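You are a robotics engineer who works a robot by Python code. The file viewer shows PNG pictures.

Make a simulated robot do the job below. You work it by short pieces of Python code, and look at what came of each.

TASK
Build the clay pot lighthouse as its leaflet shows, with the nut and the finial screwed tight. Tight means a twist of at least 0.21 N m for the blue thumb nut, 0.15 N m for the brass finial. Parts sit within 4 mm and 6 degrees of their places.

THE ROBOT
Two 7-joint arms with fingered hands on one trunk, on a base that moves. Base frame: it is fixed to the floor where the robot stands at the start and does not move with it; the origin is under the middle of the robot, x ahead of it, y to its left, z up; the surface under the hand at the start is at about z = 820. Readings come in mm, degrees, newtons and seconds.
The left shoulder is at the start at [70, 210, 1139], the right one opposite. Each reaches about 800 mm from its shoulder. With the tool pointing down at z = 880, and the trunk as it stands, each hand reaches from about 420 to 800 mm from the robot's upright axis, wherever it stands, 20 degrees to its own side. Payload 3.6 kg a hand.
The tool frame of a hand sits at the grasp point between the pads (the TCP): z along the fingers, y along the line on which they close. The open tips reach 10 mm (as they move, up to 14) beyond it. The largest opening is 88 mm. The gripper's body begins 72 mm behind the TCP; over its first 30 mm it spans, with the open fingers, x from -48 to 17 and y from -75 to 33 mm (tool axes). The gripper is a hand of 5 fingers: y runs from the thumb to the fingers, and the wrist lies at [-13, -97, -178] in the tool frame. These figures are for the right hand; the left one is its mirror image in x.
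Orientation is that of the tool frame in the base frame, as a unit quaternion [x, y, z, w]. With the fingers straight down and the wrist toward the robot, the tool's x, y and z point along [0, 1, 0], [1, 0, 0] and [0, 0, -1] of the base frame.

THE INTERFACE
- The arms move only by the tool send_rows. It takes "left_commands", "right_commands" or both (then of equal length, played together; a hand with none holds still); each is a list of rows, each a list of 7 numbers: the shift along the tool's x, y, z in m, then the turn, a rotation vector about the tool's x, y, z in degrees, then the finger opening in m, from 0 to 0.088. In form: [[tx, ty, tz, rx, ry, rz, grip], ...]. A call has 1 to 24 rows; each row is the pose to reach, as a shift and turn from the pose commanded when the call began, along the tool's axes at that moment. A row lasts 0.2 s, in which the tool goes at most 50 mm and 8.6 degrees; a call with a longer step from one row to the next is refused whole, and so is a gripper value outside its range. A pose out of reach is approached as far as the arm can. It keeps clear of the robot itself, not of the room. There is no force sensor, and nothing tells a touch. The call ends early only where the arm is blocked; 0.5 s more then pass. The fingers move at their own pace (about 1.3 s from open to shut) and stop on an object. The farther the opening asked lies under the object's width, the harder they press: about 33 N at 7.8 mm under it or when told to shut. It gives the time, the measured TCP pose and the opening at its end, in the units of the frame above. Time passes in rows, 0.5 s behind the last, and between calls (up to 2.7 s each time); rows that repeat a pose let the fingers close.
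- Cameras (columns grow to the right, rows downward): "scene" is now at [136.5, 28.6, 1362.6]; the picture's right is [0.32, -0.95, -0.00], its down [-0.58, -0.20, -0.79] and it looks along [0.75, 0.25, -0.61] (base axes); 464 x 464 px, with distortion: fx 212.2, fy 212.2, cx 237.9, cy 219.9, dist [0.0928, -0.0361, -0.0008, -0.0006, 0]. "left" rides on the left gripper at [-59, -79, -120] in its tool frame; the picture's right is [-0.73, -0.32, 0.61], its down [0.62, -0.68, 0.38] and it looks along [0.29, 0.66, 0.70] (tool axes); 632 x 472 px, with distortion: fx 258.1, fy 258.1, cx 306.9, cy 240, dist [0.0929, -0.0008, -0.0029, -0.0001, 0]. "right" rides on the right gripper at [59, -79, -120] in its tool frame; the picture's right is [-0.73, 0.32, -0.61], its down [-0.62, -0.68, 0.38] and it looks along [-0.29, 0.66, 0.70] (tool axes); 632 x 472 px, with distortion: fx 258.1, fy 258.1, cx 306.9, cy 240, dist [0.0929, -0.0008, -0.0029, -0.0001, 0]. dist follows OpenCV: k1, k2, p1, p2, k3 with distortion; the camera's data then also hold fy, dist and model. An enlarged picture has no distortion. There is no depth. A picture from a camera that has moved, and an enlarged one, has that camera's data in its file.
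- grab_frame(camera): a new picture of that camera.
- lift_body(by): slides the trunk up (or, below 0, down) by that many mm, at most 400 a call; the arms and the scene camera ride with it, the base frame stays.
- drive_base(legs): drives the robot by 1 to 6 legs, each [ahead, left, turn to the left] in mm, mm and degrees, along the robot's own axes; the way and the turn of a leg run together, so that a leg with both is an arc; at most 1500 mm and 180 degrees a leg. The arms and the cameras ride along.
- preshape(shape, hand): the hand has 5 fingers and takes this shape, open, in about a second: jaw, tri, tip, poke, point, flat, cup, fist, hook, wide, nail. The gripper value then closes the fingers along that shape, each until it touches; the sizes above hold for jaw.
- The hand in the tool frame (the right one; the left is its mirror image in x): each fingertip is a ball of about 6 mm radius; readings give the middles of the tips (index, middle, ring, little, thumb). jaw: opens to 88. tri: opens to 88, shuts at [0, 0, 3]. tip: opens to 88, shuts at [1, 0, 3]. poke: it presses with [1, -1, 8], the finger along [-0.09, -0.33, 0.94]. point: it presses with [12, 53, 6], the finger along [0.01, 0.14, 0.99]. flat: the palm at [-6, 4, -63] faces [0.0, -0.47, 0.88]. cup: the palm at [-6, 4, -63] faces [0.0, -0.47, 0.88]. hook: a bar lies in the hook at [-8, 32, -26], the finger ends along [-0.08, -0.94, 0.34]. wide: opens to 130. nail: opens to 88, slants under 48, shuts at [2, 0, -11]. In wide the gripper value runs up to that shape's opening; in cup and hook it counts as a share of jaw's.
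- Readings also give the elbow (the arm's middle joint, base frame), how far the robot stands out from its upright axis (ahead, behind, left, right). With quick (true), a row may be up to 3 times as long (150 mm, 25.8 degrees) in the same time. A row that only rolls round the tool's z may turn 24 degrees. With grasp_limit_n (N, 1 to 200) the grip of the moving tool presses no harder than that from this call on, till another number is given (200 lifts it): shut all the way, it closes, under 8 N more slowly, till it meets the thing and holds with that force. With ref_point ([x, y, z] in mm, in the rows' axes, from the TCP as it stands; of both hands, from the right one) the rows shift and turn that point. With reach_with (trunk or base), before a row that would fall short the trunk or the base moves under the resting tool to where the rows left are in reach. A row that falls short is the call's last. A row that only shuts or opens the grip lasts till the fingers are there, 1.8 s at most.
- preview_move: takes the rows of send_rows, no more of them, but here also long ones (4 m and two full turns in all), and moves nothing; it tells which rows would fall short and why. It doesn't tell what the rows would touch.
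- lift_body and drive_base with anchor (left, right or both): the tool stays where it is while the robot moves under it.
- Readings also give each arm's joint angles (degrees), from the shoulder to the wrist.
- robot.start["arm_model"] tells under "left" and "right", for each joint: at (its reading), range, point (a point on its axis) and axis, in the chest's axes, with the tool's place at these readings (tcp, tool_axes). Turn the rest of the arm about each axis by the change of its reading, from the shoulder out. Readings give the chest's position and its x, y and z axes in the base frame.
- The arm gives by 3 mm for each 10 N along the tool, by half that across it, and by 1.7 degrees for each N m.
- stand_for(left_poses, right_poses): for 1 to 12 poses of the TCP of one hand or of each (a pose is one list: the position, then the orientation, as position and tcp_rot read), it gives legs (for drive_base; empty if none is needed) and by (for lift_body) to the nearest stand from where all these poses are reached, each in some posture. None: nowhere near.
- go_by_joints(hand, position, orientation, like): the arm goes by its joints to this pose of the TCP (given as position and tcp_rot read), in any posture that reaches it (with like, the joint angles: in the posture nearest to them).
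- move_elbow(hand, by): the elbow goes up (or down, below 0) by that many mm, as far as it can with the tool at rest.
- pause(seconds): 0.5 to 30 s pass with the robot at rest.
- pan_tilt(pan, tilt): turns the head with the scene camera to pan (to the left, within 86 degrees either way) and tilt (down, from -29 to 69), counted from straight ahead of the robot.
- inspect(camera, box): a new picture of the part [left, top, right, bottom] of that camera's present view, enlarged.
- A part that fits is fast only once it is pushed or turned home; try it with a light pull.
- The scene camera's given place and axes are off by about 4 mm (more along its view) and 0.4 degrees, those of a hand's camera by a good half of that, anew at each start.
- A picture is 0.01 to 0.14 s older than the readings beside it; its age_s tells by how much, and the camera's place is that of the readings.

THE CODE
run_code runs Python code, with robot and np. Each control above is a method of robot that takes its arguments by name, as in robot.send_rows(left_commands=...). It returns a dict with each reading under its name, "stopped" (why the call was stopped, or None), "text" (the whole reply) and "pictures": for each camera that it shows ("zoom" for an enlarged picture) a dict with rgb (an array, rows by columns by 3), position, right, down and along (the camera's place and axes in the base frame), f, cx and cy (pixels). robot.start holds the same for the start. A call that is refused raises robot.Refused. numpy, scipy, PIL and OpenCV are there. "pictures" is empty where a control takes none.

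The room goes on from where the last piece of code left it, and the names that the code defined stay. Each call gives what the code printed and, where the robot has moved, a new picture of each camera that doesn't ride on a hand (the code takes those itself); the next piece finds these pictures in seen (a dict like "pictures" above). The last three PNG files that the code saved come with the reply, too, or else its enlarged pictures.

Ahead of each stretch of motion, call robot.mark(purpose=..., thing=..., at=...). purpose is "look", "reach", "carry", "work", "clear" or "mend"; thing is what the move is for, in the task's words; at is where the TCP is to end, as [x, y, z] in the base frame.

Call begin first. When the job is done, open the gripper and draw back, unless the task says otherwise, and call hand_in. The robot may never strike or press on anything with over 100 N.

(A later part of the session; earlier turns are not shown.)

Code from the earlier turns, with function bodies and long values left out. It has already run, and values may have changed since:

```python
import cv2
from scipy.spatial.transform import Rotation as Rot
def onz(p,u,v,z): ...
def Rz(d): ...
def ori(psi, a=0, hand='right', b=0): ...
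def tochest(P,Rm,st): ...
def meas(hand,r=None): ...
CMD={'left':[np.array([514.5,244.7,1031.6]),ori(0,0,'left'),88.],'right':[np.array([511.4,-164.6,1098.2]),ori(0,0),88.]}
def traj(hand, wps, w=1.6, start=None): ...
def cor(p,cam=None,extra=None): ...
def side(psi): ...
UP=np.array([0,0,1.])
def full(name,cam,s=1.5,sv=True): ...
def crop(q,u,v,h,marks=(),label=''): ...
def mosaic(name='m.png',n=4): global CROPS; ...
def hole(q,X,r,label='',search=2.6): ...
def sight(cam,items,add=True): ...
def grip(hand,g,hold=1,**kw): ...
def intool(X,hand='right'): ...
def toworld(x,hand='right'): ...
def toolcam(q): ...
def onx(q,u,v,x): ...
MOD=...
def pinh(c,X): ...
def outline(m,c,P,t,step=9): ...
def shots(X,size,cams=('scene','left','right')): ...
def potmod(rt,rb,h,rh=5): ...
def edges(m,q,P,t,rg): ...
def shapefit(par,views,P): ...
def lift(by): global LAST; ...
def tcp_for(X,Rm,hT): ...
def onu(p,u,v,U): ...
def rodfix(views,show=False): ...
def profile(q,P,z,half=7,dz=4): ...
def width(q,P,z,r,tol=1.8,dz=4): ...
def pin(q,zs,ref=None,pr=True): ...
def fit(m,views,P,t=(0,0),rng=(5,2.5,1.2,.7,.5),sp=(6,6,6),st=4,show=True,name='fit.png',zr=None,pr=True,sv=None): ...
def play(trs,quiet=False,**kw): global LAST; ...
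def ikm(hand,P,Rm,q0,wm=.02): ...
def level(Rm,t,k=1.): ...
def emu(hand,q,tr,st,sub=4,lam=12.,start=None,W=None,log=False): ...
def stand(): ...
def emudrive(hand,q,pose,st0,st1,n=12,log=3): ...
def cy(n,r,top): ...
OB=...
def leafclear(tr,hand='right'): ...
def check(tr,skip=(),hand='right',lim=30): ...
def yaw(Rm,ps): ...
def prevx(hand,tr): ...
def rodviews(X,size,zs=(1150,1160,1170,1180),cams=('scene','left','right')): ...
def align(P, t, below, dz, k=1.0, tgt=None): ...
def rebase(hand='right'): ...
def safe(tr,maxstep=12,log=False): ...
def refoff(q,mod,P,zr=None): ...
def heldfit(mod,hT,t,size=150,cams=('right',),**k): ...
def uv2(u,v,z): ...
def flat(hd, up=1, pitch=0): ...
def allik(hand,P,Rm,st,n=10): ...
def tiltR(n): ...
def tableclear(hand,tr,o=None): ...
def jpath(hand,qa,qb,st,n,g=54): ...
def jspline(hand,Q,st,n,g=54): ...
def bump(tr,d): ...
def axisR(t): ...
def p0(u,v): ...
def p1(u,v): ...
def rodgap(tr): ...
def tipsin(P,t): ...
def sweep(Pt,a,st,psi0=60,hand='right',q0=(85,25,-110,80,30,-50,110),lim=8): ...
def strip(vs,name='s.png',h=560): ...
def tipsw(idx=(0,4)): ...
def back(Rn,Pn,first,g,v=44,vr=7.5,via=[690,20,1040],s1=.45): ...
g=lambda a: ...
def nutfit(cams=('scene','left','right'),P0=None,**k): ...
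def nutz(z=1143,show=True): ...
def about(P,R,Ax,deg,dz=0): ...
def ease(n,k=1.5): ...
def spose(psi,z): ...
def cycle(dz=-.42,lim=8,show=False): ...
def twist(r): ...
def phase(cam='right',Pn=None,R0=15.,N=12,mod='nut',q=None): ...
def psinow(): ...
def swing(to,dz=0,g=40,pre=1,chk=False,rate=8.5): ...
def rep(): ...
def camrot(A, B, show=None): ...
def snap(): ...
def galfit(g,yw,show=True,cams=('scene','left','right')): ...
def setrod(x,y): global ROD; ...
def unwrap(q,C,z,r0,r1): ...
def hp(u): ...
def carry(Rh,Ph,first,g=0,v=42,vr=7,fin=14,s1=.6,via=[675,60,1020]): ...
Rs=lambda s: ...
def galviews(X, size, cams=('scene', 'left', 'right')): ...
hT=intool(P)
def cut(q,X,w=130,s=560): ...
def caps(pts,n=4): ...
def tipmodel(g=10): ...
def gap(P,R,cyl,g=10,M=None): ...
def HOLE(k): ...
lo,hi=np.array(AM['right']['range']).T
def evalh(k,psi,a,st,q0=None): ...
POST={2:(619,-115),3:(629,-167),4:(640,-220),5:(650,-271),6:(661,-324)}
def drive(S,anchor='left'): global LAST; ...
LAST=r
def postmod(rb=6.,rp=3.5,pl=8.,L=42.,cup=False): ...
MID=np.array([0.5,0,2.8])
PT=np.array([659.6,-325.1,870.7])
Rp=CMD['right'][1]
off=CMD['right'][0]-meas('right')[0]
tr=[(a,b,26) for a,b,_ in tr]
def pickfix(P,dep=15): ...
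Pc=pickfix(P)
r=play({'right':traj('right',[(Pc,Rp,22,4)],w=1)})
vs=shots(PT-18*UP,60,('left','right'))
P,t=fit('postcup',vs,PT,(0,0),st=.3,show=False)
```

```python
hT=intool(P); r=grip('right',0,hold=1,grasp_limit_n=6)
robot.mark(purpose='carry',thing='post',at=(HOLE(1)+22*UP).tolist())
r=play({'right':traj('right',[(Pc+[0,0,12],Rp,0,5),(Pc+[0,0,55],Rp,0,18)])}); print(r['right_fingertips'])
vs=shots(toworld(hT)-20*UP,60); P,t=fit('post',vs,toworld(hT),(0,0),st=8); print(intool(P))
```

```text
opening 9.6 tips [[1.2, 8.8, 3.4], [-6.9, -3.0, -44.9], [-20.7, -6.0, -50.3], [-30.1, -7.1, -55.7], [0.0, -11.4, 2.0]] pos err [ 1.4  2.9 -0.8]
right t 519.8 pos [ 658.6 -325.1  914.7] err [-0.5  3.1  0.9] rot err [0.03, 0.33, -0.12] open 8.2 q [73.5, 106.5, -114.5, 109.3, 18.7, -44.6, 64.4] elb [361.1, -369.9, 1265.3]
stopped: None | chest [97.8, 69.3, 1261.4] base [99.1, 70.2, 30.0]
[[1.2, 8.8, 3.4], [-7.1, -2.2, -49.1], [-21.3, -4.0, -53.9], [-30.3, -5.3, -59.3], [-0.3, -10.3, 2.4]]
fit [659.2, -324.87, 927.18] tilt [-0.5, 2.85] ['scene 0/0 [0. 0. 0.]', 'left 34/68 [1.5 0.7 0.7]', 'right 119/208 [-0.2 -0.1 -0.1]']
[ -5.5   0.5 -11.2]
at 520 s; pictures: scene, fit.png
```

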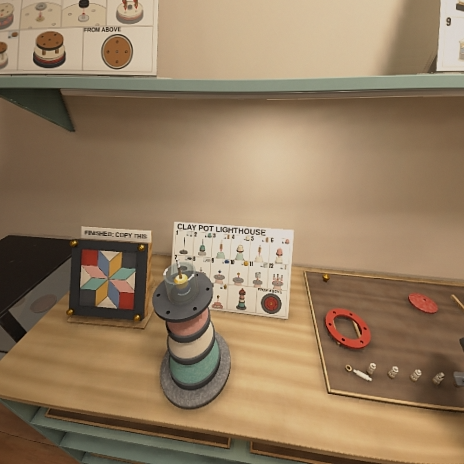

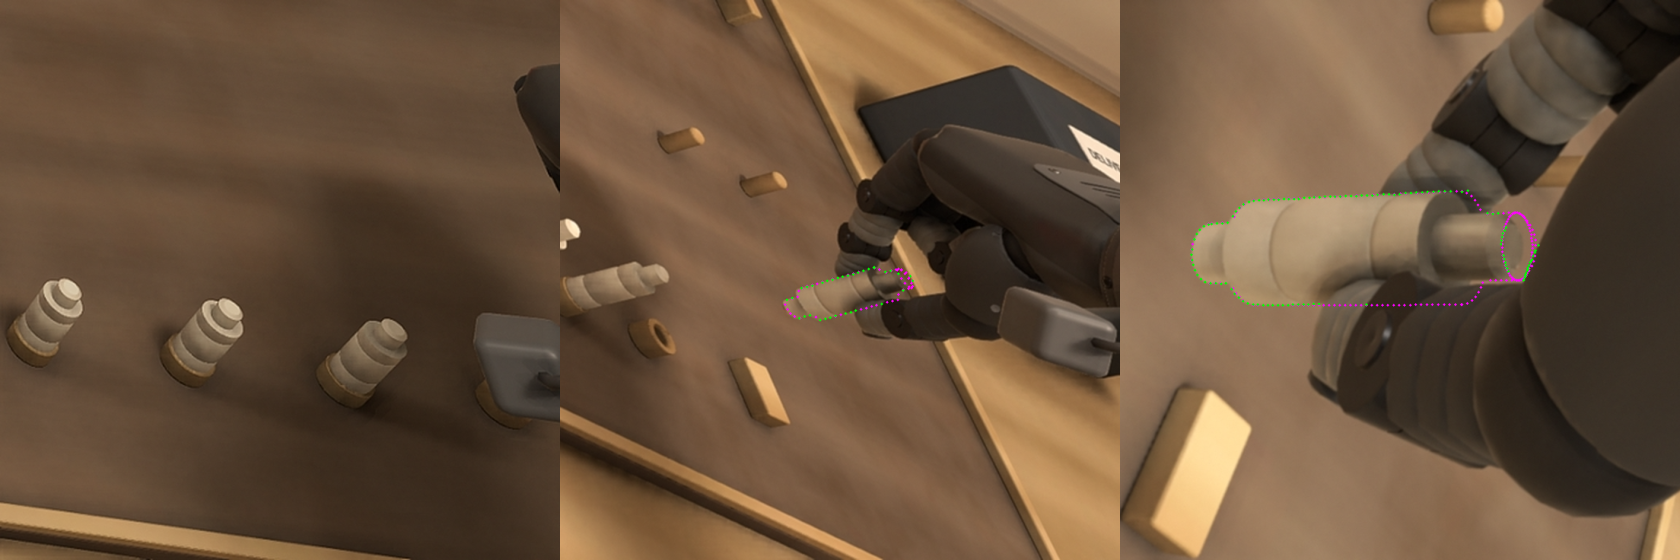

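```python
hT=intool(P); PLACED=[]
def towergap(tr,g=10,post=True):
    out=[]
    for a,b,_ in tr:
        M=tipmodel(g)
        if post: dn=-(CMD['right'][1].T@UP); M=np.vstack([M]+[np.r_[hT+dn*s,6] for s in(4,14,24,36)])
        obs_=[OB['rod'],OB['glass'],OB['gal']]+[(*HOLE(k)[:2],6,1119,1154) for k in PLACED]
        out.append(round(min(gap(a,b,c,M=M) for c in obs_)))
    return out
def lvl(t,psi):
    # commanded attitude that stands the held part upright, turned to heading psi
    R_=Rot.from_rotvec([-t[0],-t[1],0],degrees=True).as_matrix()@CMD['right'][1]; return Rz(psi-np.degrees(np.arctan2(R_[1,1],R_[0,1])))@R_
def path(Rh,pts,g=0):
    Rc=CMD['right'][1]; rv=Rot.from_matrix(Rh@Rc.T).as_rotvec(); Rs=lambda s:Rot.from_rotvec(rv*s).as_matrix()@Rc
    return [(p_,Rs(s),g,v,7) for p_,s,v in pts]
Rh=lvl(t,52); Ph=tcp_for(HOLE(1)+(42+8)*UP,Rh,hT)
tr=traj('right',path(Rh,[([665,-230,950],.15,34),([620,60,1070],.7,42),([455,225,1185],.95,40),([405,320,1200],1,32),(Ph+[-22,2,28],1,22),(Ph+[-2,0,10],1,12),(Ph,1,8)]),w=2)
print(towergap(tr)); check(tr,skip=('rod','glass','gal','boss','lamp'),lim=50); safe(tr,16,log=4)
```

```text
[484, 462, 433, 403, 370, 336, 302, 269, 238, 207, 178, 154, 139, 121, 101, 84, 68, 55, 46, 39, 38, 38, 33, 26, 26, 21, 15, 11, 9, 8]
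near: {'p5': 48, 'p6': 36, 'tower3': 41} leaflet/wall (139, 302) floor 79
   [  74.  106. -114.  111.   19.  -46.   64.] err 0 step 1 [ 360. -371. 1267.]
   [  76.  101. -107.  126.   23.  -61.   59.] err 0 step 4 [ 387. -361. 1261.]
   [  82.   85. -100.  138.   30.  -80.   56.] err 0 step 5 [ 461. -314. 1250.]
   [ 124.   52. -130.  140.   49.  -81.   75.] err 0 step 8 [ 533. -185. 1363.]
   [ 135.   25. -116.  138.   73.  -81.   86.] err 0 step 6 [ 499.  -62. 1458.]
   [ 137.    3. -106.  119.   85.  -81.   84.] err 0 step 6 [ 444.   37. 1482.]
   [ 131.   -5. -109.  101.   83.  -78.   75.] err 0 step 4 [ 438.   86. 1454.]
   [ 127.   -5. -114.   99.   79.  -74.   75.] err 0 step 1 [ 450.   92. 1437.]
   [ 127.   -5. -114.   99.   78.  -74.   76.] err 0 step 0 [ 450.   92. 1436.]
emu step 25.1 err 0.0 end [ 127.   -5. -114.   99.   78.  -74.   76.]
30 rows; every row is in reach
Traceback (most recent call last):
  File "code194", line 18, in <module>
    print(towergap(tr)); check(tr,skip=('rod','glass','gal','boss','lamp'),lim=50); safe(tr,16,log=4)
                                                                                    ~~~~^^^^^^^^^^^^^
  File "code68", line 3, in safe
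    o=emu('right',LAST['right_joint angles'],tr,stand(),log=log); a,b=max(x[2] for x in o),max(x[1] for x in o); print('emu step %.1f err %.1f end'%(a,b),o[-1][0].round()); prevx('right',tr); assert a<maxstep and b<2
                                                                                                                                                                                                       ^^^^^^^^^^^^^^^^^
AssertionError
at 520 s; pictures: scene
```

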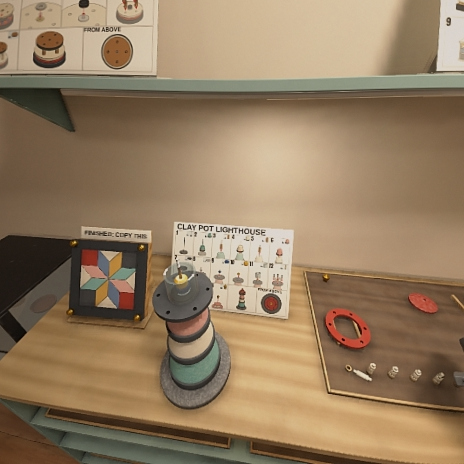

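```python
Rc=CMD['right'][1]
for R_mid,R_m2,mid in ((ori(45,-15),ori(70,-20),[690,70,1050]),(ori(55,-20),ori(75,-25),[700,70,1040]),(ori(40,-5),ori(60,-15),[690,70,1050])):
    wp=[([695,-230,950],ori(15,-24),0,34,7),(mid,R_mid,0,42,7),([490,225,1180],R_m2,0,40,7),([415,310,1198],Rz(8)@Rh,0,32,7),(Ph+[-22,2,28],Rh,0,22,7),(Ph+[-2,0,10],Rh,0,12,7),(Ph,Rh,0,8,7)]
    tr=traj('right',wp,w=2); print(towergap(tr)[-14:]); check(tr,skip=('rod','glass','gal','boss','lamp'),lim=50); o=emu('right',LAST['right_joint angles'],tr,stand(),log=5); print(max(x[2] for x in o))
```

```text
[64, 45, 35, 27, 28, 30, 25, 22, 24, 21, 15, 11, 9, 8]
near: {'p6': 36, 'tower3': 41} leaflet/wall (64, 230) floor 78
   [  74.  106. -114.  110.   19.  -45.   63.] err 0 step 1 [ 361. -371. 1267.]
   [  78.   97. -102.  120.   33.  -54.   49.] err 0 step 3 [ 409. -350. 1257.]
   [ 86.  75. -95. 121.  48. -63.  41.] err 0 step 5 [ 500. -275. 1251.]
   [ 95.  56. -88. 133.  58. -79.  45.] err 0 step 5 [ 550. -189. 1281.]
   [ 124.   21. -100.  128.   73.  -80.   69.] err 0 step 9 [ 520.  -28. 1423.]
   [ 127.   -3. -106.  102.   79.  -81.   74.] err 0 step 5 [ 454.   84. 1440.]
   [ 124.   -4. -111.   99.   75.  -78.   75.] err 0 step 0 [ 463.   92. 1422.]
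   [ 124.   -4. -111.   99.   75.  -78.   75.] err 0 step 0 [ 463.   92. 1422.]
9.097288202908402
[62, 45, 35, 28, 28, 30, 25, 22, 24, 21, 15, 11, 9, 8]
near: {'p6': 36, 'tower3': 41} leaflet/wall (56, 224) floor 78
   [  74.  106. -114.  110.   19.  -45.   63.] err 0 step 1 [ 361. -371. 1267.]
   [  77.   96. -103.  120.   32.  -53.   48.] err 0 step 3 [ 410. -349. 1257.]
   [ 85.  75. -96. 120.  47. -58.  32.] err 0 step 5 [ 500. -274. 1249.]
   [ 95.  57. -90. 134.  55. -76.  38.] err 0 step 5 [ 548. -193. 1279.]
   [ 124.   21. -100.  130.   71.  -81.   66.] err 0 step 9 [ 521.  -28. 1422.]
   [ 127.   -3. -106.  102.   79.  -81.   74.] err 0 step 6 [ 454.   84. 1441.]
   [ 124.   -4. -111.   99.   75.  -78.   75.] err 0 step 0 [ 463.   92. 1422.]
   [ 124.   -4. -111.   99.   75.  -78.   75.] err 0 step 0 [ 463.   92. 1422.]
9.098583895081337
[65, 48, 35, 27, 28, 30, 25, 22, 24, 21, 15, 11, 9, 8]
near: {'p6': 36, 'tower3': 41} leaflet/wall (64, 226) floor 78
   [  74.  106. -114.  110.   19.  -45.   63.] err 0 step 1 [ 361. -371. 1267.]
   [  78.   97. -102.  119.   36.  -53.   49.] err 0 step 4 [ 408. -350. 1257.]
   [ 86.  76. -94. 119.  55. -59.  43.] err 0 step 5 [ 494. -281. 1252.]
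   [ 96.  57. -88. 132.  61. -78.  53.] err 0 step 5 [ 548. -192. 1282.]
   [ 125.   20. -101.  127.   75.  -80.   73.] err 0 step 9 [ 515.  -26. 1430.]
   [ 127.   -3. -106.  102.   79.  -81.   74.] err 0 step 5 [ 454.   84. 1440.]
   [ 124.   -4. -111.   99.   75.  -78.   75.] err 0 step 0 [ 463.   92. 1422.]
   [ 124.   -4. -111.   99.   75.  -78.   75.] err 0 step 0 [ 463.   92. 1422.]
8.699726122235319
at 520 s; pictures: none, as the robot has not moved
```

```python
wp=[([695,-230,950],ori(15,-24),0,34,7),([690,70,1050],ori(45,-15),0,42,7),([490,218,1182],ori(70,-20),0,40,7),([410,308,1200],Rz(8)@Rh,0,32,7),(Ph+[-22,2,28],Rh,0,22,7),(Ph+[-2,0,10],Rh,0,12,7),(Ph,Rh,0,8,7)]
tr=traj('right',wp,w=2); safe(tr,14); r=play({'right':tr}); print(r['right_fingertips'])
def postfit(k,cams=('scene','left','right'),show=True,rng=(4,2,1.2,.7,.5),t0=(0,0),P0=None):
    P0=toworld(hT) if P0 is None else P0
    vs=galviews(P0-24*UP,64,cams); P,t=fit('post',vs,P0,t0,st=8,sv=[[.25]*3]*len(cams),rng=rng,show=show); e=P+axisR(t)@[0,0,-42]-HOLE(k); print('tip - hole',e.round(2).tolist(),'in tool',intool(P)); return P,t,e
P,t,e=postfit(1)
```

```text
emu step 9.2 err 0.0 end [ 124.   -4. -111.   99.   75.  -78.   75.]
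31 rows; every row is in reach
right t 527.8 pos [ 473.5  382.5 1157.5] err [3.7 3.5 0.5] rot err [-0.31, 0.06, -0.08] open 0.1 q [121.9, -2.5, -108.7, 99.6, 73.5, -80.6, 73.6] elb [472.2, 91.4, 1416.4]
stopped: None | chest [98.7, 72.6, 1262.3] base [99.1, 70.2, 30.0]
[[1.5, 3.5, 3.0], [-7.1, -2.2, -49.1], [-21.4, -3.9, -54.7], [-30.7, -3.8, -59.0], [-0.3, -4.2, 1.4]]
ref scene [-1.4, -0.49, 0.18]
ref left [-0.15, 0.24, -0.75]
ref right [0.67, -0.69, 1.72]
fit [470.59, 383.31, 1170.96] tilt [-0.51, 0.39] ['scene 8/73 [0. 0. 0.]', 'left 16/128 [ 0. -0.  0.]', 'right 22/204 [-0.  -0.  -0.1]']
tip - hole [0.67, 3.88, 9.46] in tool [ -3.6  -0.5 -13.3]
at 528 s; pictures: scene, fit.png
```

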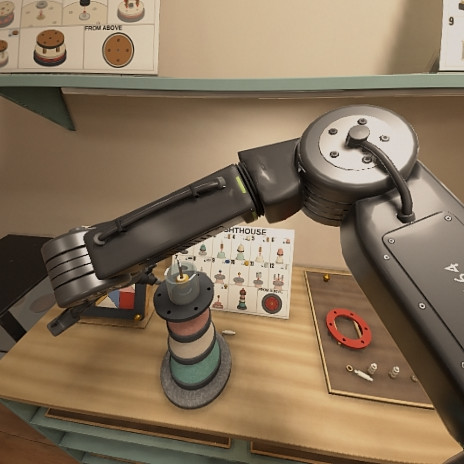

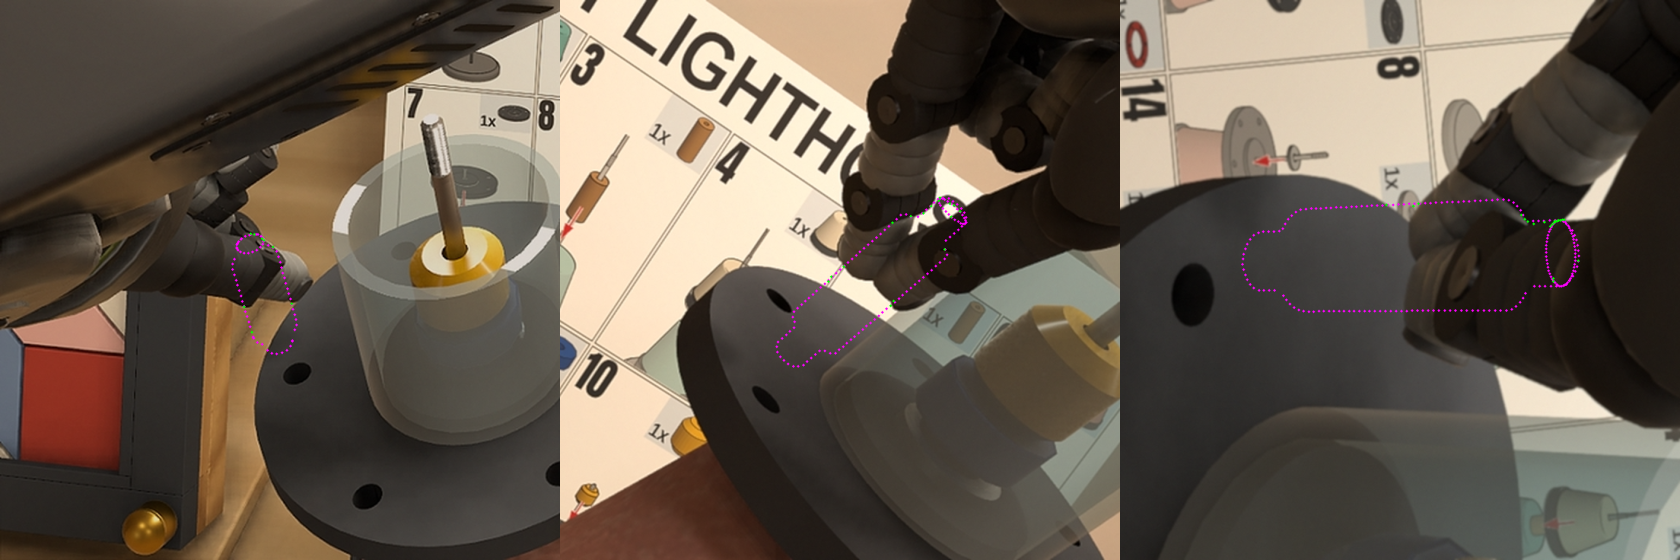

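```python
F=robot.grab_frame(camera='scene')['pictures']['scene']; F['cam']='scene'; X_=onz(cor(F),229,332,826); print(X_)
vs=shots(X_,80,('scene','left')); strip(vs,'a.png')
def overlay(vs,M,name='s.png',h=800):
    pm,Rm_=meas('right'); out=[]
    for q in vs:
        c=cor(q); im=q['rgb'].copy(); W_=M[:,:3]@Rm_.T+pm; uv=pinh(c,W_); dd=(W_-c['position'])@c['along']
        for u,r_,d_ in list(zip(uv,M[:,3],dd))[:65]: cv2.circle(im,(int(u[0]),int(u[1])),int(r_*c['f']/d_),(0,255,0),1)
        out.append(dict(rgb=im))
    strip(out,name,h)
overlay(shots(toworld([-10,0,-35]),130,('left','scene')),tipmodel(-4))
```

```text
[601.7 278.3 826. ]
at 528 s; pictures: a.png, s.png
```

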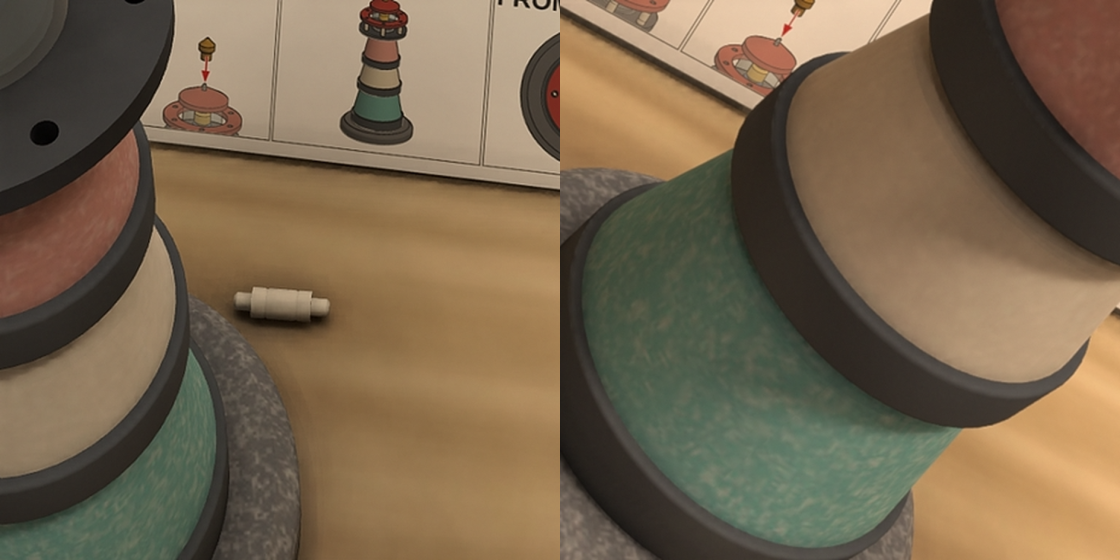

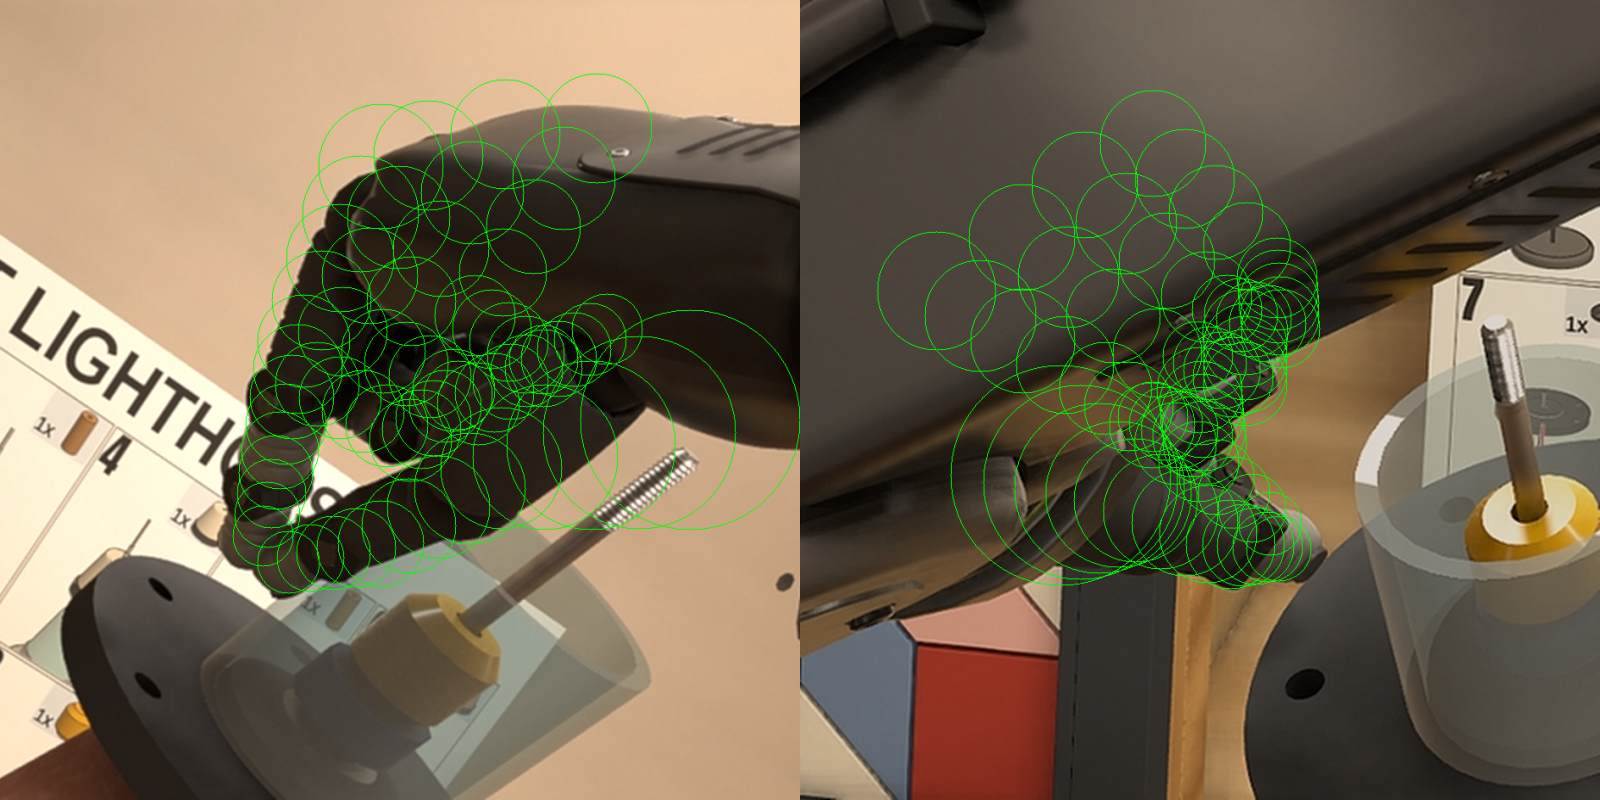

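```python
OB['p6']=(602,278,22,820,833)
def trimodel(g=8):
    h=g/2+6
    return np.array(caps([(7,h,3,6.5),(7,h+9,-14,7.5),(7,h+19,-35,8.5),(8,30,-72,11)])+caps([(-8,h,3,6.5),(-8,h+9,-14,7.5),(-8,h+19,-35,8.5),(-8,32,-72,11)])+caps([(0,-h,2,6.5),(0,-h-8,-18,8),(0,-h-13,-47,10),(-3,-33,-75,17)])
      +caps([(-21,-5,-48,6.5),(-21,-2,-33,7.5),(-22,20,-26,8),(-23,30,-70,10)])+caps([(-31,-6,-54,6.5),(-33,-2,-40,7),(-35,16,-35,7.5),(-38,24,-72,10)])
      +[np.array(x,float) for x in [(2,10,-80,17),(-32,10,-80,17),(2,-20,-88,17),(-32,-20,-88,17),(59,-79,-124,24),(-13,-65,-135,45)]])
def evalt(k,psi,a,dep,st,g=16):
    R_=ori(psi,a); P_=tcp_for(HOLE(k)+(34.5-dep)*UP,R_,np.array([0,0,2.5])); q,e=ikm('right',*tochest(P_,R_,st),np.array([115,10,-100,88,85,-55,60.+60-psi])); M=trimodel(g)
    return min(gap(P_,R_,OB['glass'],M=M),gap(P_,R_,OB['rod'],M=M)),(np.minimum(q-lo,hi-q).min() if e<1 else -e)
st=stand()
for k,ps in ((1,(26,36,46,56,66,76)),(2,(86,96,106,116,126,136))):
    for dep in (4,11):
        for a in (0,-8,-15):
            print(k,'dep',dep,'a',a,['%d:g%.0f m%.0f'%(psi,*evalt(k,psi,a,dep,st)) for psi in ps])
for k,ps in ((0,(116,126,136,146)),(5,(66,76,86,96)),(4,(6,16,26,36)),(3,(-34,-24,-14,-4))):
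    for a in (0,8): print(k,'a',a,['%d:g%.0f m%.0f'%(psi,*evalt(k,psi,a,12,st)) for psi in ps])
```

```text
1 dep 4 a 0 ['26:g-5 m20', '36:g-3 m20', '46:g-1 m20', '56:g0 m21', '66:g1 m25', '76:g-3 m29']
1 dep 4 a -8 ['26:g-0 m15', '36:g2 m19', '46:g3 m20', '56:g4 m20', '66:g4 m21', '76:g1 m25']
1 dep 4 a -15 ['26:g4 m9', '36:g6 m14', '46:g7 m19', '56:g8 m20', '66:g6 m20', '76:g3 m22']
1 dep 11 a 0 ['26:g-8 m20', '36:g-7 m20', '46:g-7 m20', '56:g-5 m22', '66:g-3 m26', '76:g-4 m29']
1 dep 11 a -8 ['26:g-3 m15', '36:g-2 m19', '46:g-2 m20', '56:g-1 m20', '66:g1 m21', '76:g1 m26']
1 dep 11 a -15 ['26:g1 m9', '36:g2 m14', '46:g3 m19', '56:g3 m20', '66:g4 m20', '76:g3 m22']
2 dep 4 a 0 ['86:g-5 m30', '96:g-3 m32', '106:g-1 m30', '116:g0 m27', '126:g1 m22', '136:g-3 m20']
2 dep 4 a -8 ['86:g-0 m27', '96:g2 m29', '106:g3 m31', '116:g4 m31', '126:g4 m28', '136:g1 m23']
2 dep 4 a -15 ['86:g4 m23', '96:g6 m26', '106:g7 m27', '116:g8 m29', '126:g6 m32', '136:g3 m29']
2 dep 11 a 0 ['86:g-8 m29', '96:g-7 m32', '106:g-7 m31', '116:g-5 m28', '126:g-3 m23', '136:g-4 m20']
2 dep 11 a -8 ['86:g-3 m27', '96:g-2 m28', '106:g-2 m31', '116:g-1 m32', '126:g1 m29', '136:g1 m24']
2 dep 11 a -15 ['86:g1 m23', '96:g2 m25', '106:g3 m27', '116:g3 m29', '126:g4 m32', '136:g3 m30']
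0 a 0 ['116:g4 m21', '126:g9 m19', '136:g12 m18', '146:g9 m10']
0 a 8 ['116:g8 m19', '126:g11 m17', '136:g12 m8', '146:g9 m0']
5 a 0 ['66:g9 m29', '76:g12 m31', '86:g9 m31', '96:g6 m28']
5 a 8 ['66:g11 m32', '76:g12 m32', '86:g9 m29', '96:g6 m25']
4 a 0 ['6:g9 m17', '16:g12 m19', '26:g9 m20', '36:g6 m20']
4 a 8 ['6:g11 m19', '16:g12 m20', '26:g9 m20', '36:g6 m20']
3 a 0 ['-34:g9 m5', '-24:g6 m10', '-14:g3 m13', '-4:g-2 m17']
3 a 8 ['-34:g9 m10', '-24:g6 m14', '-14:g4 m17', '-4:g1 m19']
at 528 s; pictures: none, as the robot has not moved
```

```python
rebase('right'); Pc,Rc,_=CMD['right']; Rp=ori(8,-18); PT=np.array([649.6,-272.6,870.8])
wp=[(Pc+[-25,2,30],Rc,24,16,7),([410,308,1205],Rz(8)@Rc,24,32,7),([490,218,1185],ori(70,-20),24,42,7),([690,70,1050],ori(45,-15),24,44,7),([680,-190,940],ori(15,-18),24,44,7),(PT+[0,0,25],Rp,26,28,7)]
tr=traj('right',wp,w=2); print(towergap(tr,24,False)[:12]); check(tr,skip=('rod','glass','gal','boss','lamp'),lim=50); safe(tr,14)
robot.mark(purpose='reach',thing='post',at=(PT-12*UP).tolist())
r=play({'right':tr})
r=robot.preshape(shape='tri',hand='right'); LAST=r; CMD['right'][2]=88
vs=shots(PT-18*UP,60); P,t=fit('postcup',vs,PT,(0,0),st=.3); print(intool(P))
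```

```text
[10, 15, 22, 27, 26, 31, 29, 30, 42, 58, 80, 101]
near: {'p4': 39, 'p5': 19, 'tower3': 45} leaflet/wall (60, 228) floor 58
emu step 10.4 err 0.0 end [ 109.  115. -138.  113.   25.  -45.   48.]
27 rows; every row is in reach
right t 534.9 pos [ 646.6 -275.6  894.8] err [-3. -3. -1.] rot err [0.19, 0.43, -0.18] open 26.8 q [90.0, 108.2, -128.6, 112.4, 20.9, -41.4, 62.2] elb [351.1, -373.4, 1241.7]
stopped: None | chest [97.7, 70.8, 1263.0] base [99.1, 70.2, 30.0]
fit [648.7, -273.73, 871.17] tilt [-0.06, 0.01] ['scene 34/62 [-0.5 -0.2 -0.5]', 'left 46/65 [ 0.6  1.1 -1.8]', 'right 177/197 [ 0.  -0.2  0.5]']
[ 8.5  2.4 22.5]
at 536 s; pictures: scene, fit.png
```

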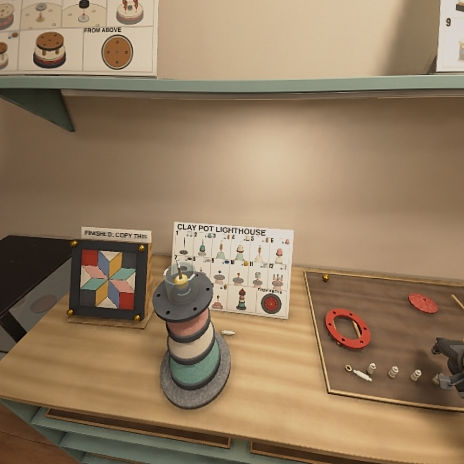

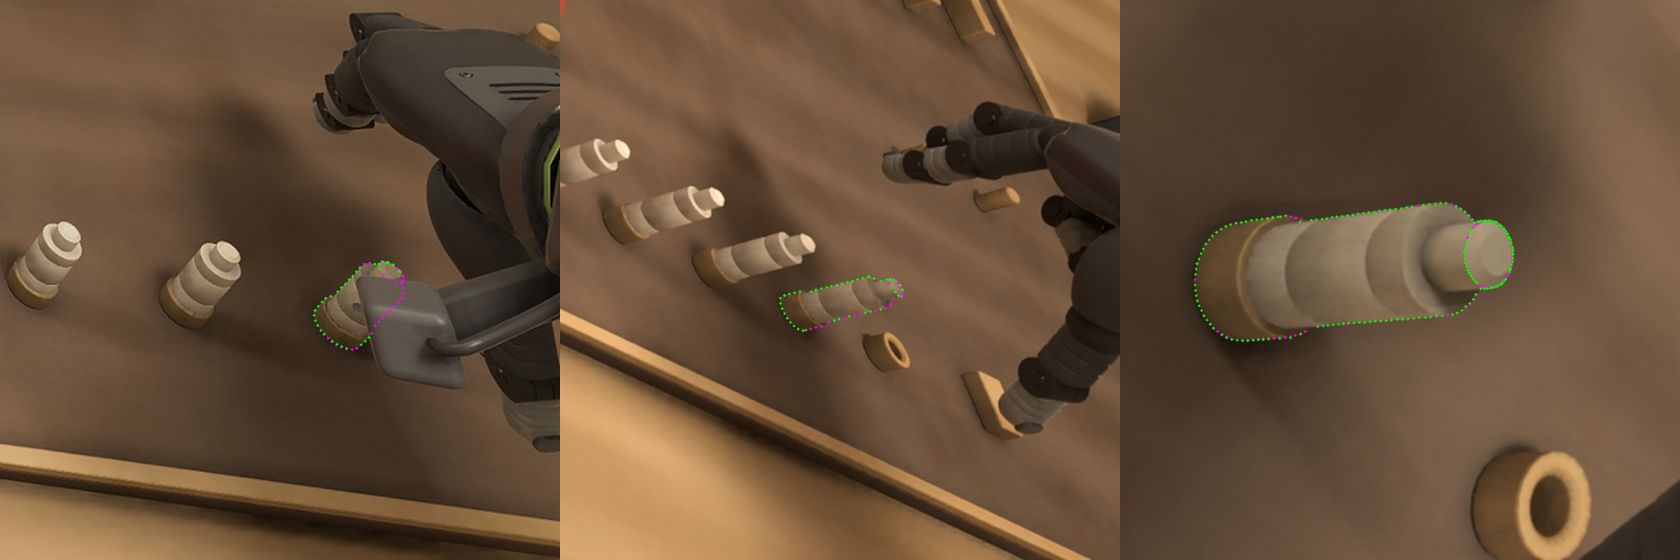

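```python
MID=np.array([0,1.0,2.8]); PT=P.copy(); DEP=13
def down(PT,dep,g=24):
    Rp=CMD['right'][1]; Pc=CMD['right'][0]+Rp@(intool(PT-dep*UP)-MID)
    tr=traj('right',[(Pc+20*UP,Rp,g,12),(Pc,Rp,g,8)]); tr=[(a,b,g) for a,b,_ in tr]; r=play({'right':tr})
    vs=shots(PT-18*UP,60,('left','right')); P,t=fit('postcup',vs,PT,(0,0),st=.3); e=Rp@(intool(P-dep*UP)-MID); print('off',e,r['right_fingertips']); return P,e
P,e=down(PT,DEP)
```

```text
right t 538.1 pos [ 646.7 -271.8  860.8] err [-4.1 -1.3 -0.6] rot err [0.19, 0.43, -0.18] open 24.6 q [80.5, 100.4, -128.8, 108.0, 11.0, -38.5, 78.9] elb [386.3, -360.5, 1248.8]
stopped: None | chest [97.7, 70.7, 1263.1] base [99.1, 70.2, 30.0]
fit [648.98, -273.25, 871.48] tilt [-0.01, 0.07] ['left 42/65 [ 0.3  1.  -1.8]', 'right 186/213 [-0.  -0.2  0.3]']
off [ 1.2 -0.7  0.4] [[7.0, 17.5, 2.8], [-8.0, 16.8, 3.2], [-21.4, -5.3, -46.7], [-30.0, -7.5, -52.5], [-0.4, -16.7, 1.8]]
at 538 s; pictures: scene, fit.png
```

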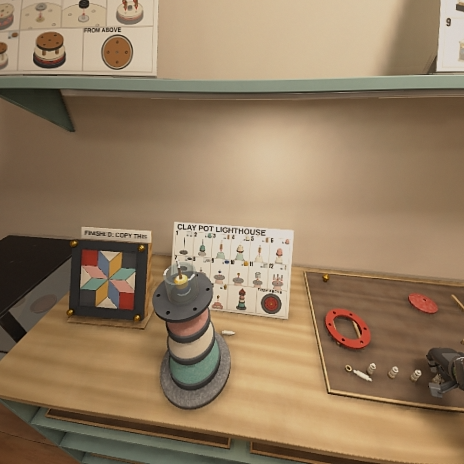

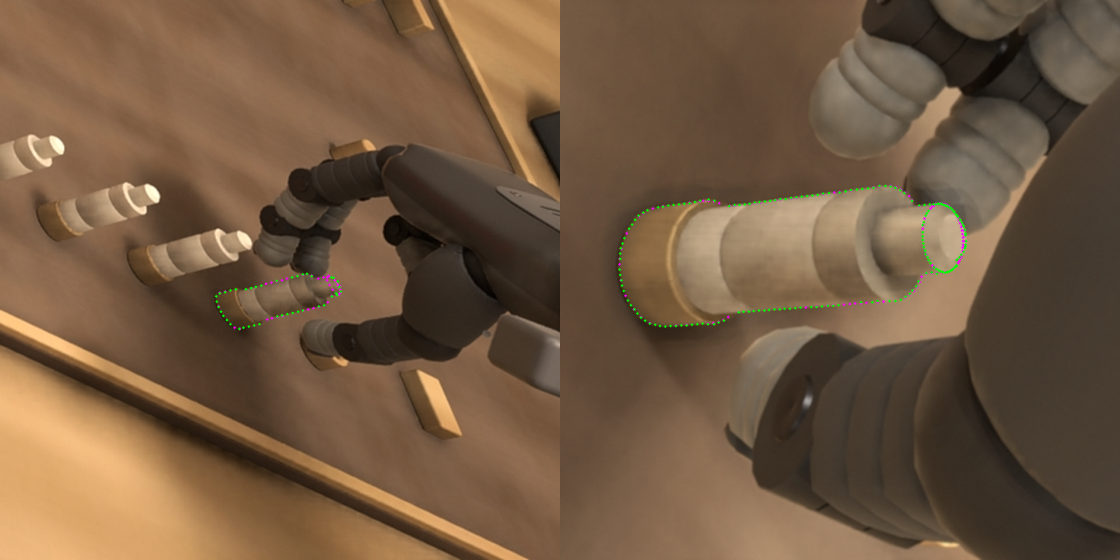

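```python
def take(P,e,lim=4,k=1):
    global hT
    Rp=CMD['right'][1]; Pc=CMD['right'][0]+e*[1,1,0]; hT=intool(P)-Rp.T@(e*[1,1,0])
    r=play({'right':[(Pc,Rp,CMD['right'][2]),(Pc,Rp,0)]},grasp_limit_n=lim); print(r['right_fingertips'])
    robot.mark(purpose='carry',thing='post',at=(HOLE(k)+22*UP).tolist())
    r=play({'right':traj('right',[(Pc+[0,0,12],Rp,0,5),(Pc+[0,0,50],Rp,0,18)])}); print(r['right_fingertips'])
    vs=shots(toworld(hT)-20*UP,60,('left','right')); P,t=fit('post',vs,toworld(hT),(0,0),st=8,rng=(6,4,2,1.2,.7,.5)); hT=intool(P); print(hT); return P,t
P,t=take(P,e)
```

```text
right t 539.7 pos [ 648.1 -272.6  860.3] err [-3.9 -1.3 -1.1] rot err [0.19, 0.43, -0.18] open 5.2 q [80.4, 100.2, -128.8, 107.6, 11.2, -38.2, 78.9] elb [386.3, -360.7, 1250.8]
stopped: None | chest [97.8, 70.6, 1263.1] base [99.1, 70.2, 30.0]
[[6.7, 7.3, 3.3], [-7.5, 6.7, 4.0], [-20.7, -5.5, -49.1], [-29.7, -6.8, -52.8], [0.2, -11.4, 2.3]]
right t 541.5 pos [ 648.2 -272.1  912.1] err [-3.8 -0.8  0.7] rot err [0.19, 0.43, -0.18] open 4.4 q [78.0, 107.3, -117.0, 114.1, 22.7, -41.3, 64.1] elb [355.3, -369.8, 1262.0]
stopped: None | chest [97.5, 70.7, 1263.1] base [99.1, 70.2, 30.0]
[[7.9, 5.8, 2.8], [-6.8, 6.7, 4.0], [-21.5, -5.6, -52.0], [-29.4, -6.6, -56.7], [0.2, -11.4, 2.3]]
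fit [648.65, -274.63, 920.99] tilt [0.09, -1.6] ['left 23/65 [ 0.2  0.2 -0.8]', 'right 120/195 [-0.  -0.1  0.1]']
[-5.2  0.  -7.7]
at 542 s; pictures: scene, fit.png
```

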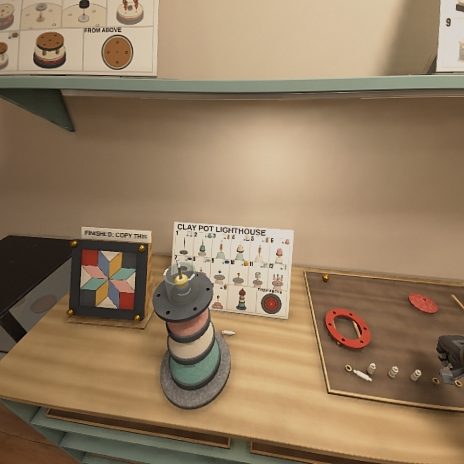

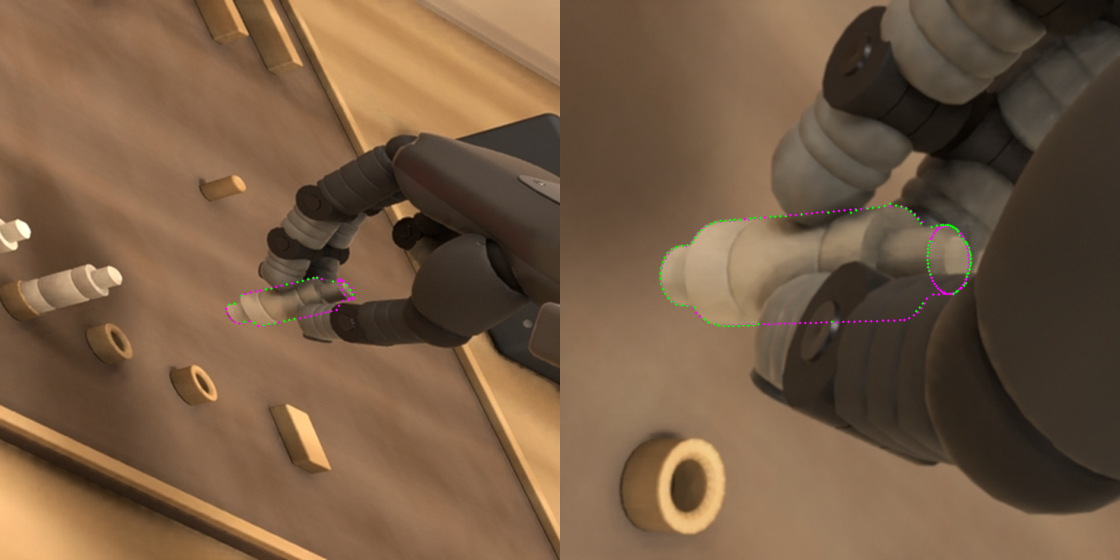

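```python
def towergap(tr,g=8,post=True):
    out=[]
    for a,b,_ in tr:
        M=trimodel(g)
        if post: dn=-(CMD['right'][1].T@UP); M=np.vstack([M]+[np.r_[hT+dn*s,6] for s in(4,14,24,36)])
        obs_=[OB['rod'],OB['glass'],OB['gal']]+[(*HOLE(k)[:2],6,1119,1154) for k in PLACED]
        out.append(round(min(gap(a,b,c,M=M) for c in obs_)))
    return out
Rh=lvl(t,56); Ph=tcp_for(HOLE(1)+(42+9)*UP,Rh,hT)
wp1=[([685,-190,945],ori(18,-17),0,30,6),([670,70,1050],ori(45,-14),0,36,6),([560,165,1125],ori(62,-15),0,30,6)]
tr=traj('right',wp1,w=2.5); check(tr,lim=50); safe(tr,14); r=play({'right':tr}); print(r['right_fingertips'])
vs=shots(toworld(hT)-20*UP,60); P,t=fit('post',vs,toworld(hT),(0,0),st=8,rng=(6,4,2,1.2,.7,.5)); print(intool(P))
```

```text
near: {'p4': 48, 'p5': 34} leaflet/wall (80, 248) floor 76
emu step 4.7 err 0.0 end [ 99.  57. -91. 135.  61. -75.  46.]
19 rows; every row is in reach
right t 546.6 pos [ 558.9  164.4 1125.8] err [-1.1 -0.6  0.8] rot err [-0.04, 0.32, -0.38] open 4.7 q [106.2, 56.6, -98.4, 135.2, 63.0, -72.3, 48.0] elb [543.6, -191.9, 1311.4]
stopped: None | chest [99.0, 72.4, 1260.5] base [99.1, 70.2, 30.0]
[[6.6, 6.7, 4.3], [-8.6, 6.7, 3.2], [-21.5, -5.6, -52.0], [-31.4, -6.8, -56.4], [0.7, -11.5, 1.8]]
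fit [562.89, 164.73, 1135.0] tilt [-3.49, -5.64] ['scene 10/61 [-0.2  0.2 -0.2]', 'left 43/98 [ 0.1  0.2 -0.7]', 'right 124/188 [ 0.1 -0.1  0.3]']
[-5.6  2.2 -8.1]
at 547 s; pictures: scene, fit.png
```

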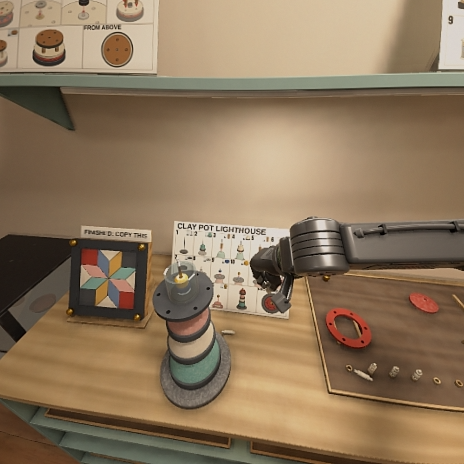

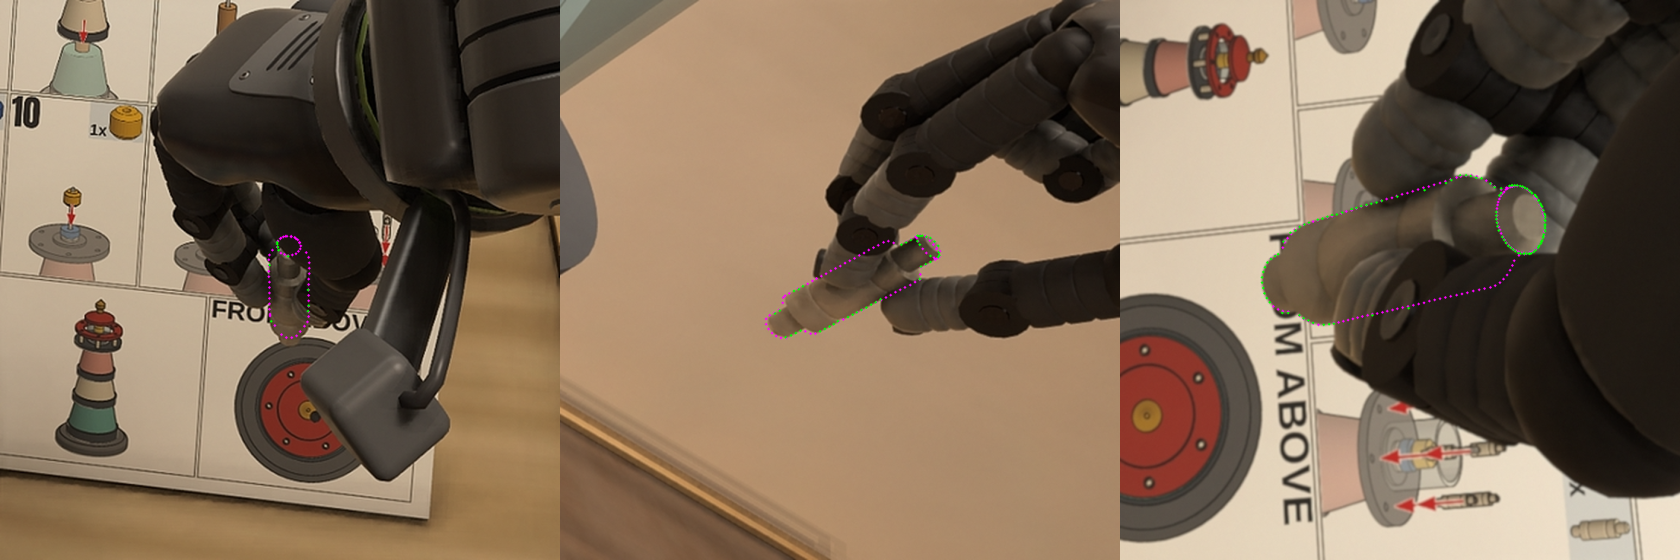

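```python
def relang(t):
    u=meas('right')[1].T@axisR(t)[:,2]; return round(float(np.degrees(np.arctan2(u[0],-u[2]))),1),round(float(np.degrees(np.arcsin(u[1]))),1)
print(relang(t)); print('axis point at z=3',intool(P-12*axisR(t)[:,2]))
for a in (-8,-12,-22): print(a,['%d:g%.0f m%.0f'%(psi,*evalt(1,psi,a,9,st,12)) for psi in (46,56,62,68,76)])
```

```text
(-8.1, 0.2)
axis point at z=3 [-3.9  2.1  3.8]
-8 ['46:g-1 m20', '56:g0 m20', '62:g1 m20', '68:g2 m22', '76:g1 m26']
-12 ['46:g2 m20', '56:g3 m20', '62:g3 m20', '68:g4 m20', '76:g3 m24']
-22 ['46:g8 m14', '56:g8 m19', '62:g8 m20', '68:g7 m20', '76:g5 m20']
at 547 s; pictures: none, as the robot has not moved
```

```python
hT=intool(P); Rh=lvl(t,66); Ph=tcp_for(HOLE(1)+(42+9)*UP,Rh,hT)
wp=[([490,218,1178],Rz(4)@Rh,0,32,6),([412,308,1198],Rz(3)@Rh,0,30,6),(Ph+[-20,2,26],Rh,0,22,6),(Ph+[-2,0,10],Rh,0,12,7),(Ph,Rh,0,8,7)]
tr=traj('right',wp,w=2); print(towergap(tr)); safe(tr,14); r=play({'right':tr}); print(r['right_fingertips'])
P,t,e=postfit(1,rng=(6,4,2,1.2,.7,.5)); print(relang(t))
```

```text
[84, 75, 66, 55, 45, 35, 29, 30, 30, 24, 20, 22, 22, 16, 11, 9, 9]
emu step 5.9 err 0.0 end [108.  14. -94. 106.  71. -72.  60.]
17 rows; every row is in reach
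right t 550.4 pos [ 464.3  379.7 1161.6] err [-0.5  0.8 -0.1] rot err [-0.2, 0.43, -0.05] open 3.3 q [115.4, 12.9, -101.6, 106.2, 75.2, -64.3, 62.1] elb [527.2, 24.3, 1386.0]
stopped: None | chest [97.9, 73.4, 1260.5] base [99.1, 70.2, 30.0]
[[8.4, 6.3, 3.0], [-6.9, 7.0, 4.0], [-21.2, -4.8, -50.9], [-30.5, -5.4, -56.7], [0.2, -9.9, 2.8]]
ref scene [-1.14, -0.5, 0.08]
ref left [2.18, 1.13, -0.6]
ref right [1.15, -0.35, -0.2]
fit [468.43, 378.47, 1171.85] tilt [0.63, 4.67] ['scene 16/75 [ 0. -0. -0.]', 'left 66/129 [0. 0. 0.]', 'right 75/189 [-0.  0. -0.]']
tip - hole [-4.62, -0.13, 10.49] in tool [-5.7  0.6 -9.5]
(-12.6, 1.4)
at 550 s; pictures: scene, fit.png
```

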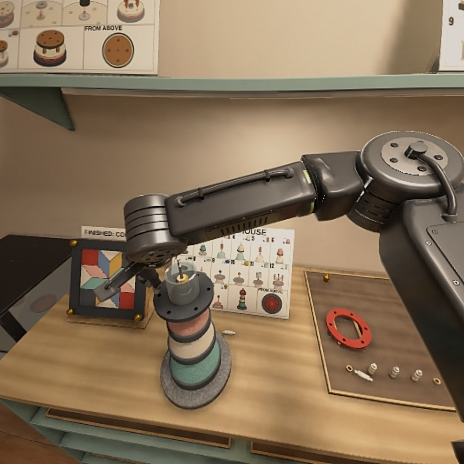

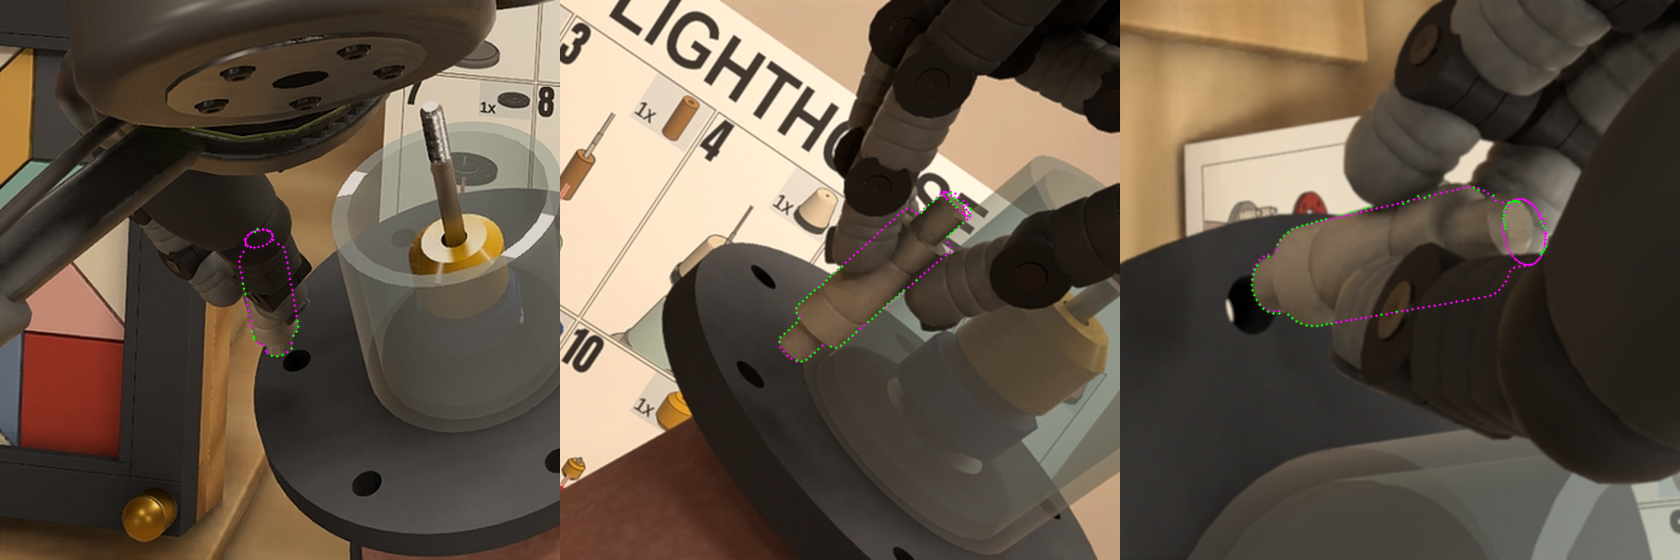

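```python
vs=galviews(P-24*UP,64); B_=P+axisR(t)@[0,0,-42]
for L,pl in ((42,7.5),(41,7.5),(40,7),(40,8),(41,7),(39,7)):
    print(L,pl,end=' '); P_,t_=fit(postmod(6,3.5,pl,L),vs,B_+axisR(t)@[0,0,L],t,st=8,sv=[[.25]*3]*3,rng=(2,1.2,.7,.5),show=(L,pl)==(40,7)); print('      ',(P_+axisR(t_)@[0,0,-L]-HOLE(1)).round(2).tolist())
```

```text
ref scene [-1.14, -0.5, 0.08]
ref left [2.18, 1.14, -0.61]
ref right [1.15, -0.35, -0.2]
42 7.5 fit [468.5, 378.43, 1171.76] tilt [0.73, 4.78] ['scene 17/75 [-0. -0. -0.]', 'left 55/129 [0. 0. 0.]', 'right 77/187 [-0. -0. -0.]']
       [-4.64, -0.1, 10.41]
41 7.5 fit [467.03, 379.04, 1171.1] tilt [-0.42, 2.49] ['scene 26/73 [ 0. -0. -0.]', 'left 75/124 [0.  0.1 0. ]', 'right 107/182 [-0.1 -0.  -0. ]']
       [-4.39, -0.32, 10.64]
40 7 fit [467.59, 379.27, 1170.52] tilt [-0.84, 3.61] ['scene 22/74 [ 0. -0.  0.]', 'left 45/124 [ 0.  0. -0.]', 'right 106/181 [-0.1 -0.   0. ]']
       [-4.57, -0.38, 11.11]
40 8 fit [466.96, 379.02, 1171.17] tilt [-0.29, 2.31] ['scene 13/72 [ 0. -0. -0.]', 'left 65/123 [0. 0. 0.]', 'right 77/180 [-0. -0. -0.]']
       [-4.28, -0.24, 11.7]
41 7 fit [468.64, 378.42, 1171.14] tilt [0.79, 5.2] ['scene 17/74 [ 0. -0.  0.]', 'left 78/128 [0. 0. 0.]', 'right 68/186 [-0. -0. -0.]']
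       [-4.71, -0.08, 10.81]
39 7 fit [468.88, 379.86, 1169.31] tilt [-2.09, 6.35] ['scene 12/73 [-0. -0. -0.]', 'left 31/122 [ 0.  0. -0.]', 'right 87/179 [-0.  0.  0.]']
       [-5.06, -0.61, 11.07]
at 550 s; pictures: fit.png
```

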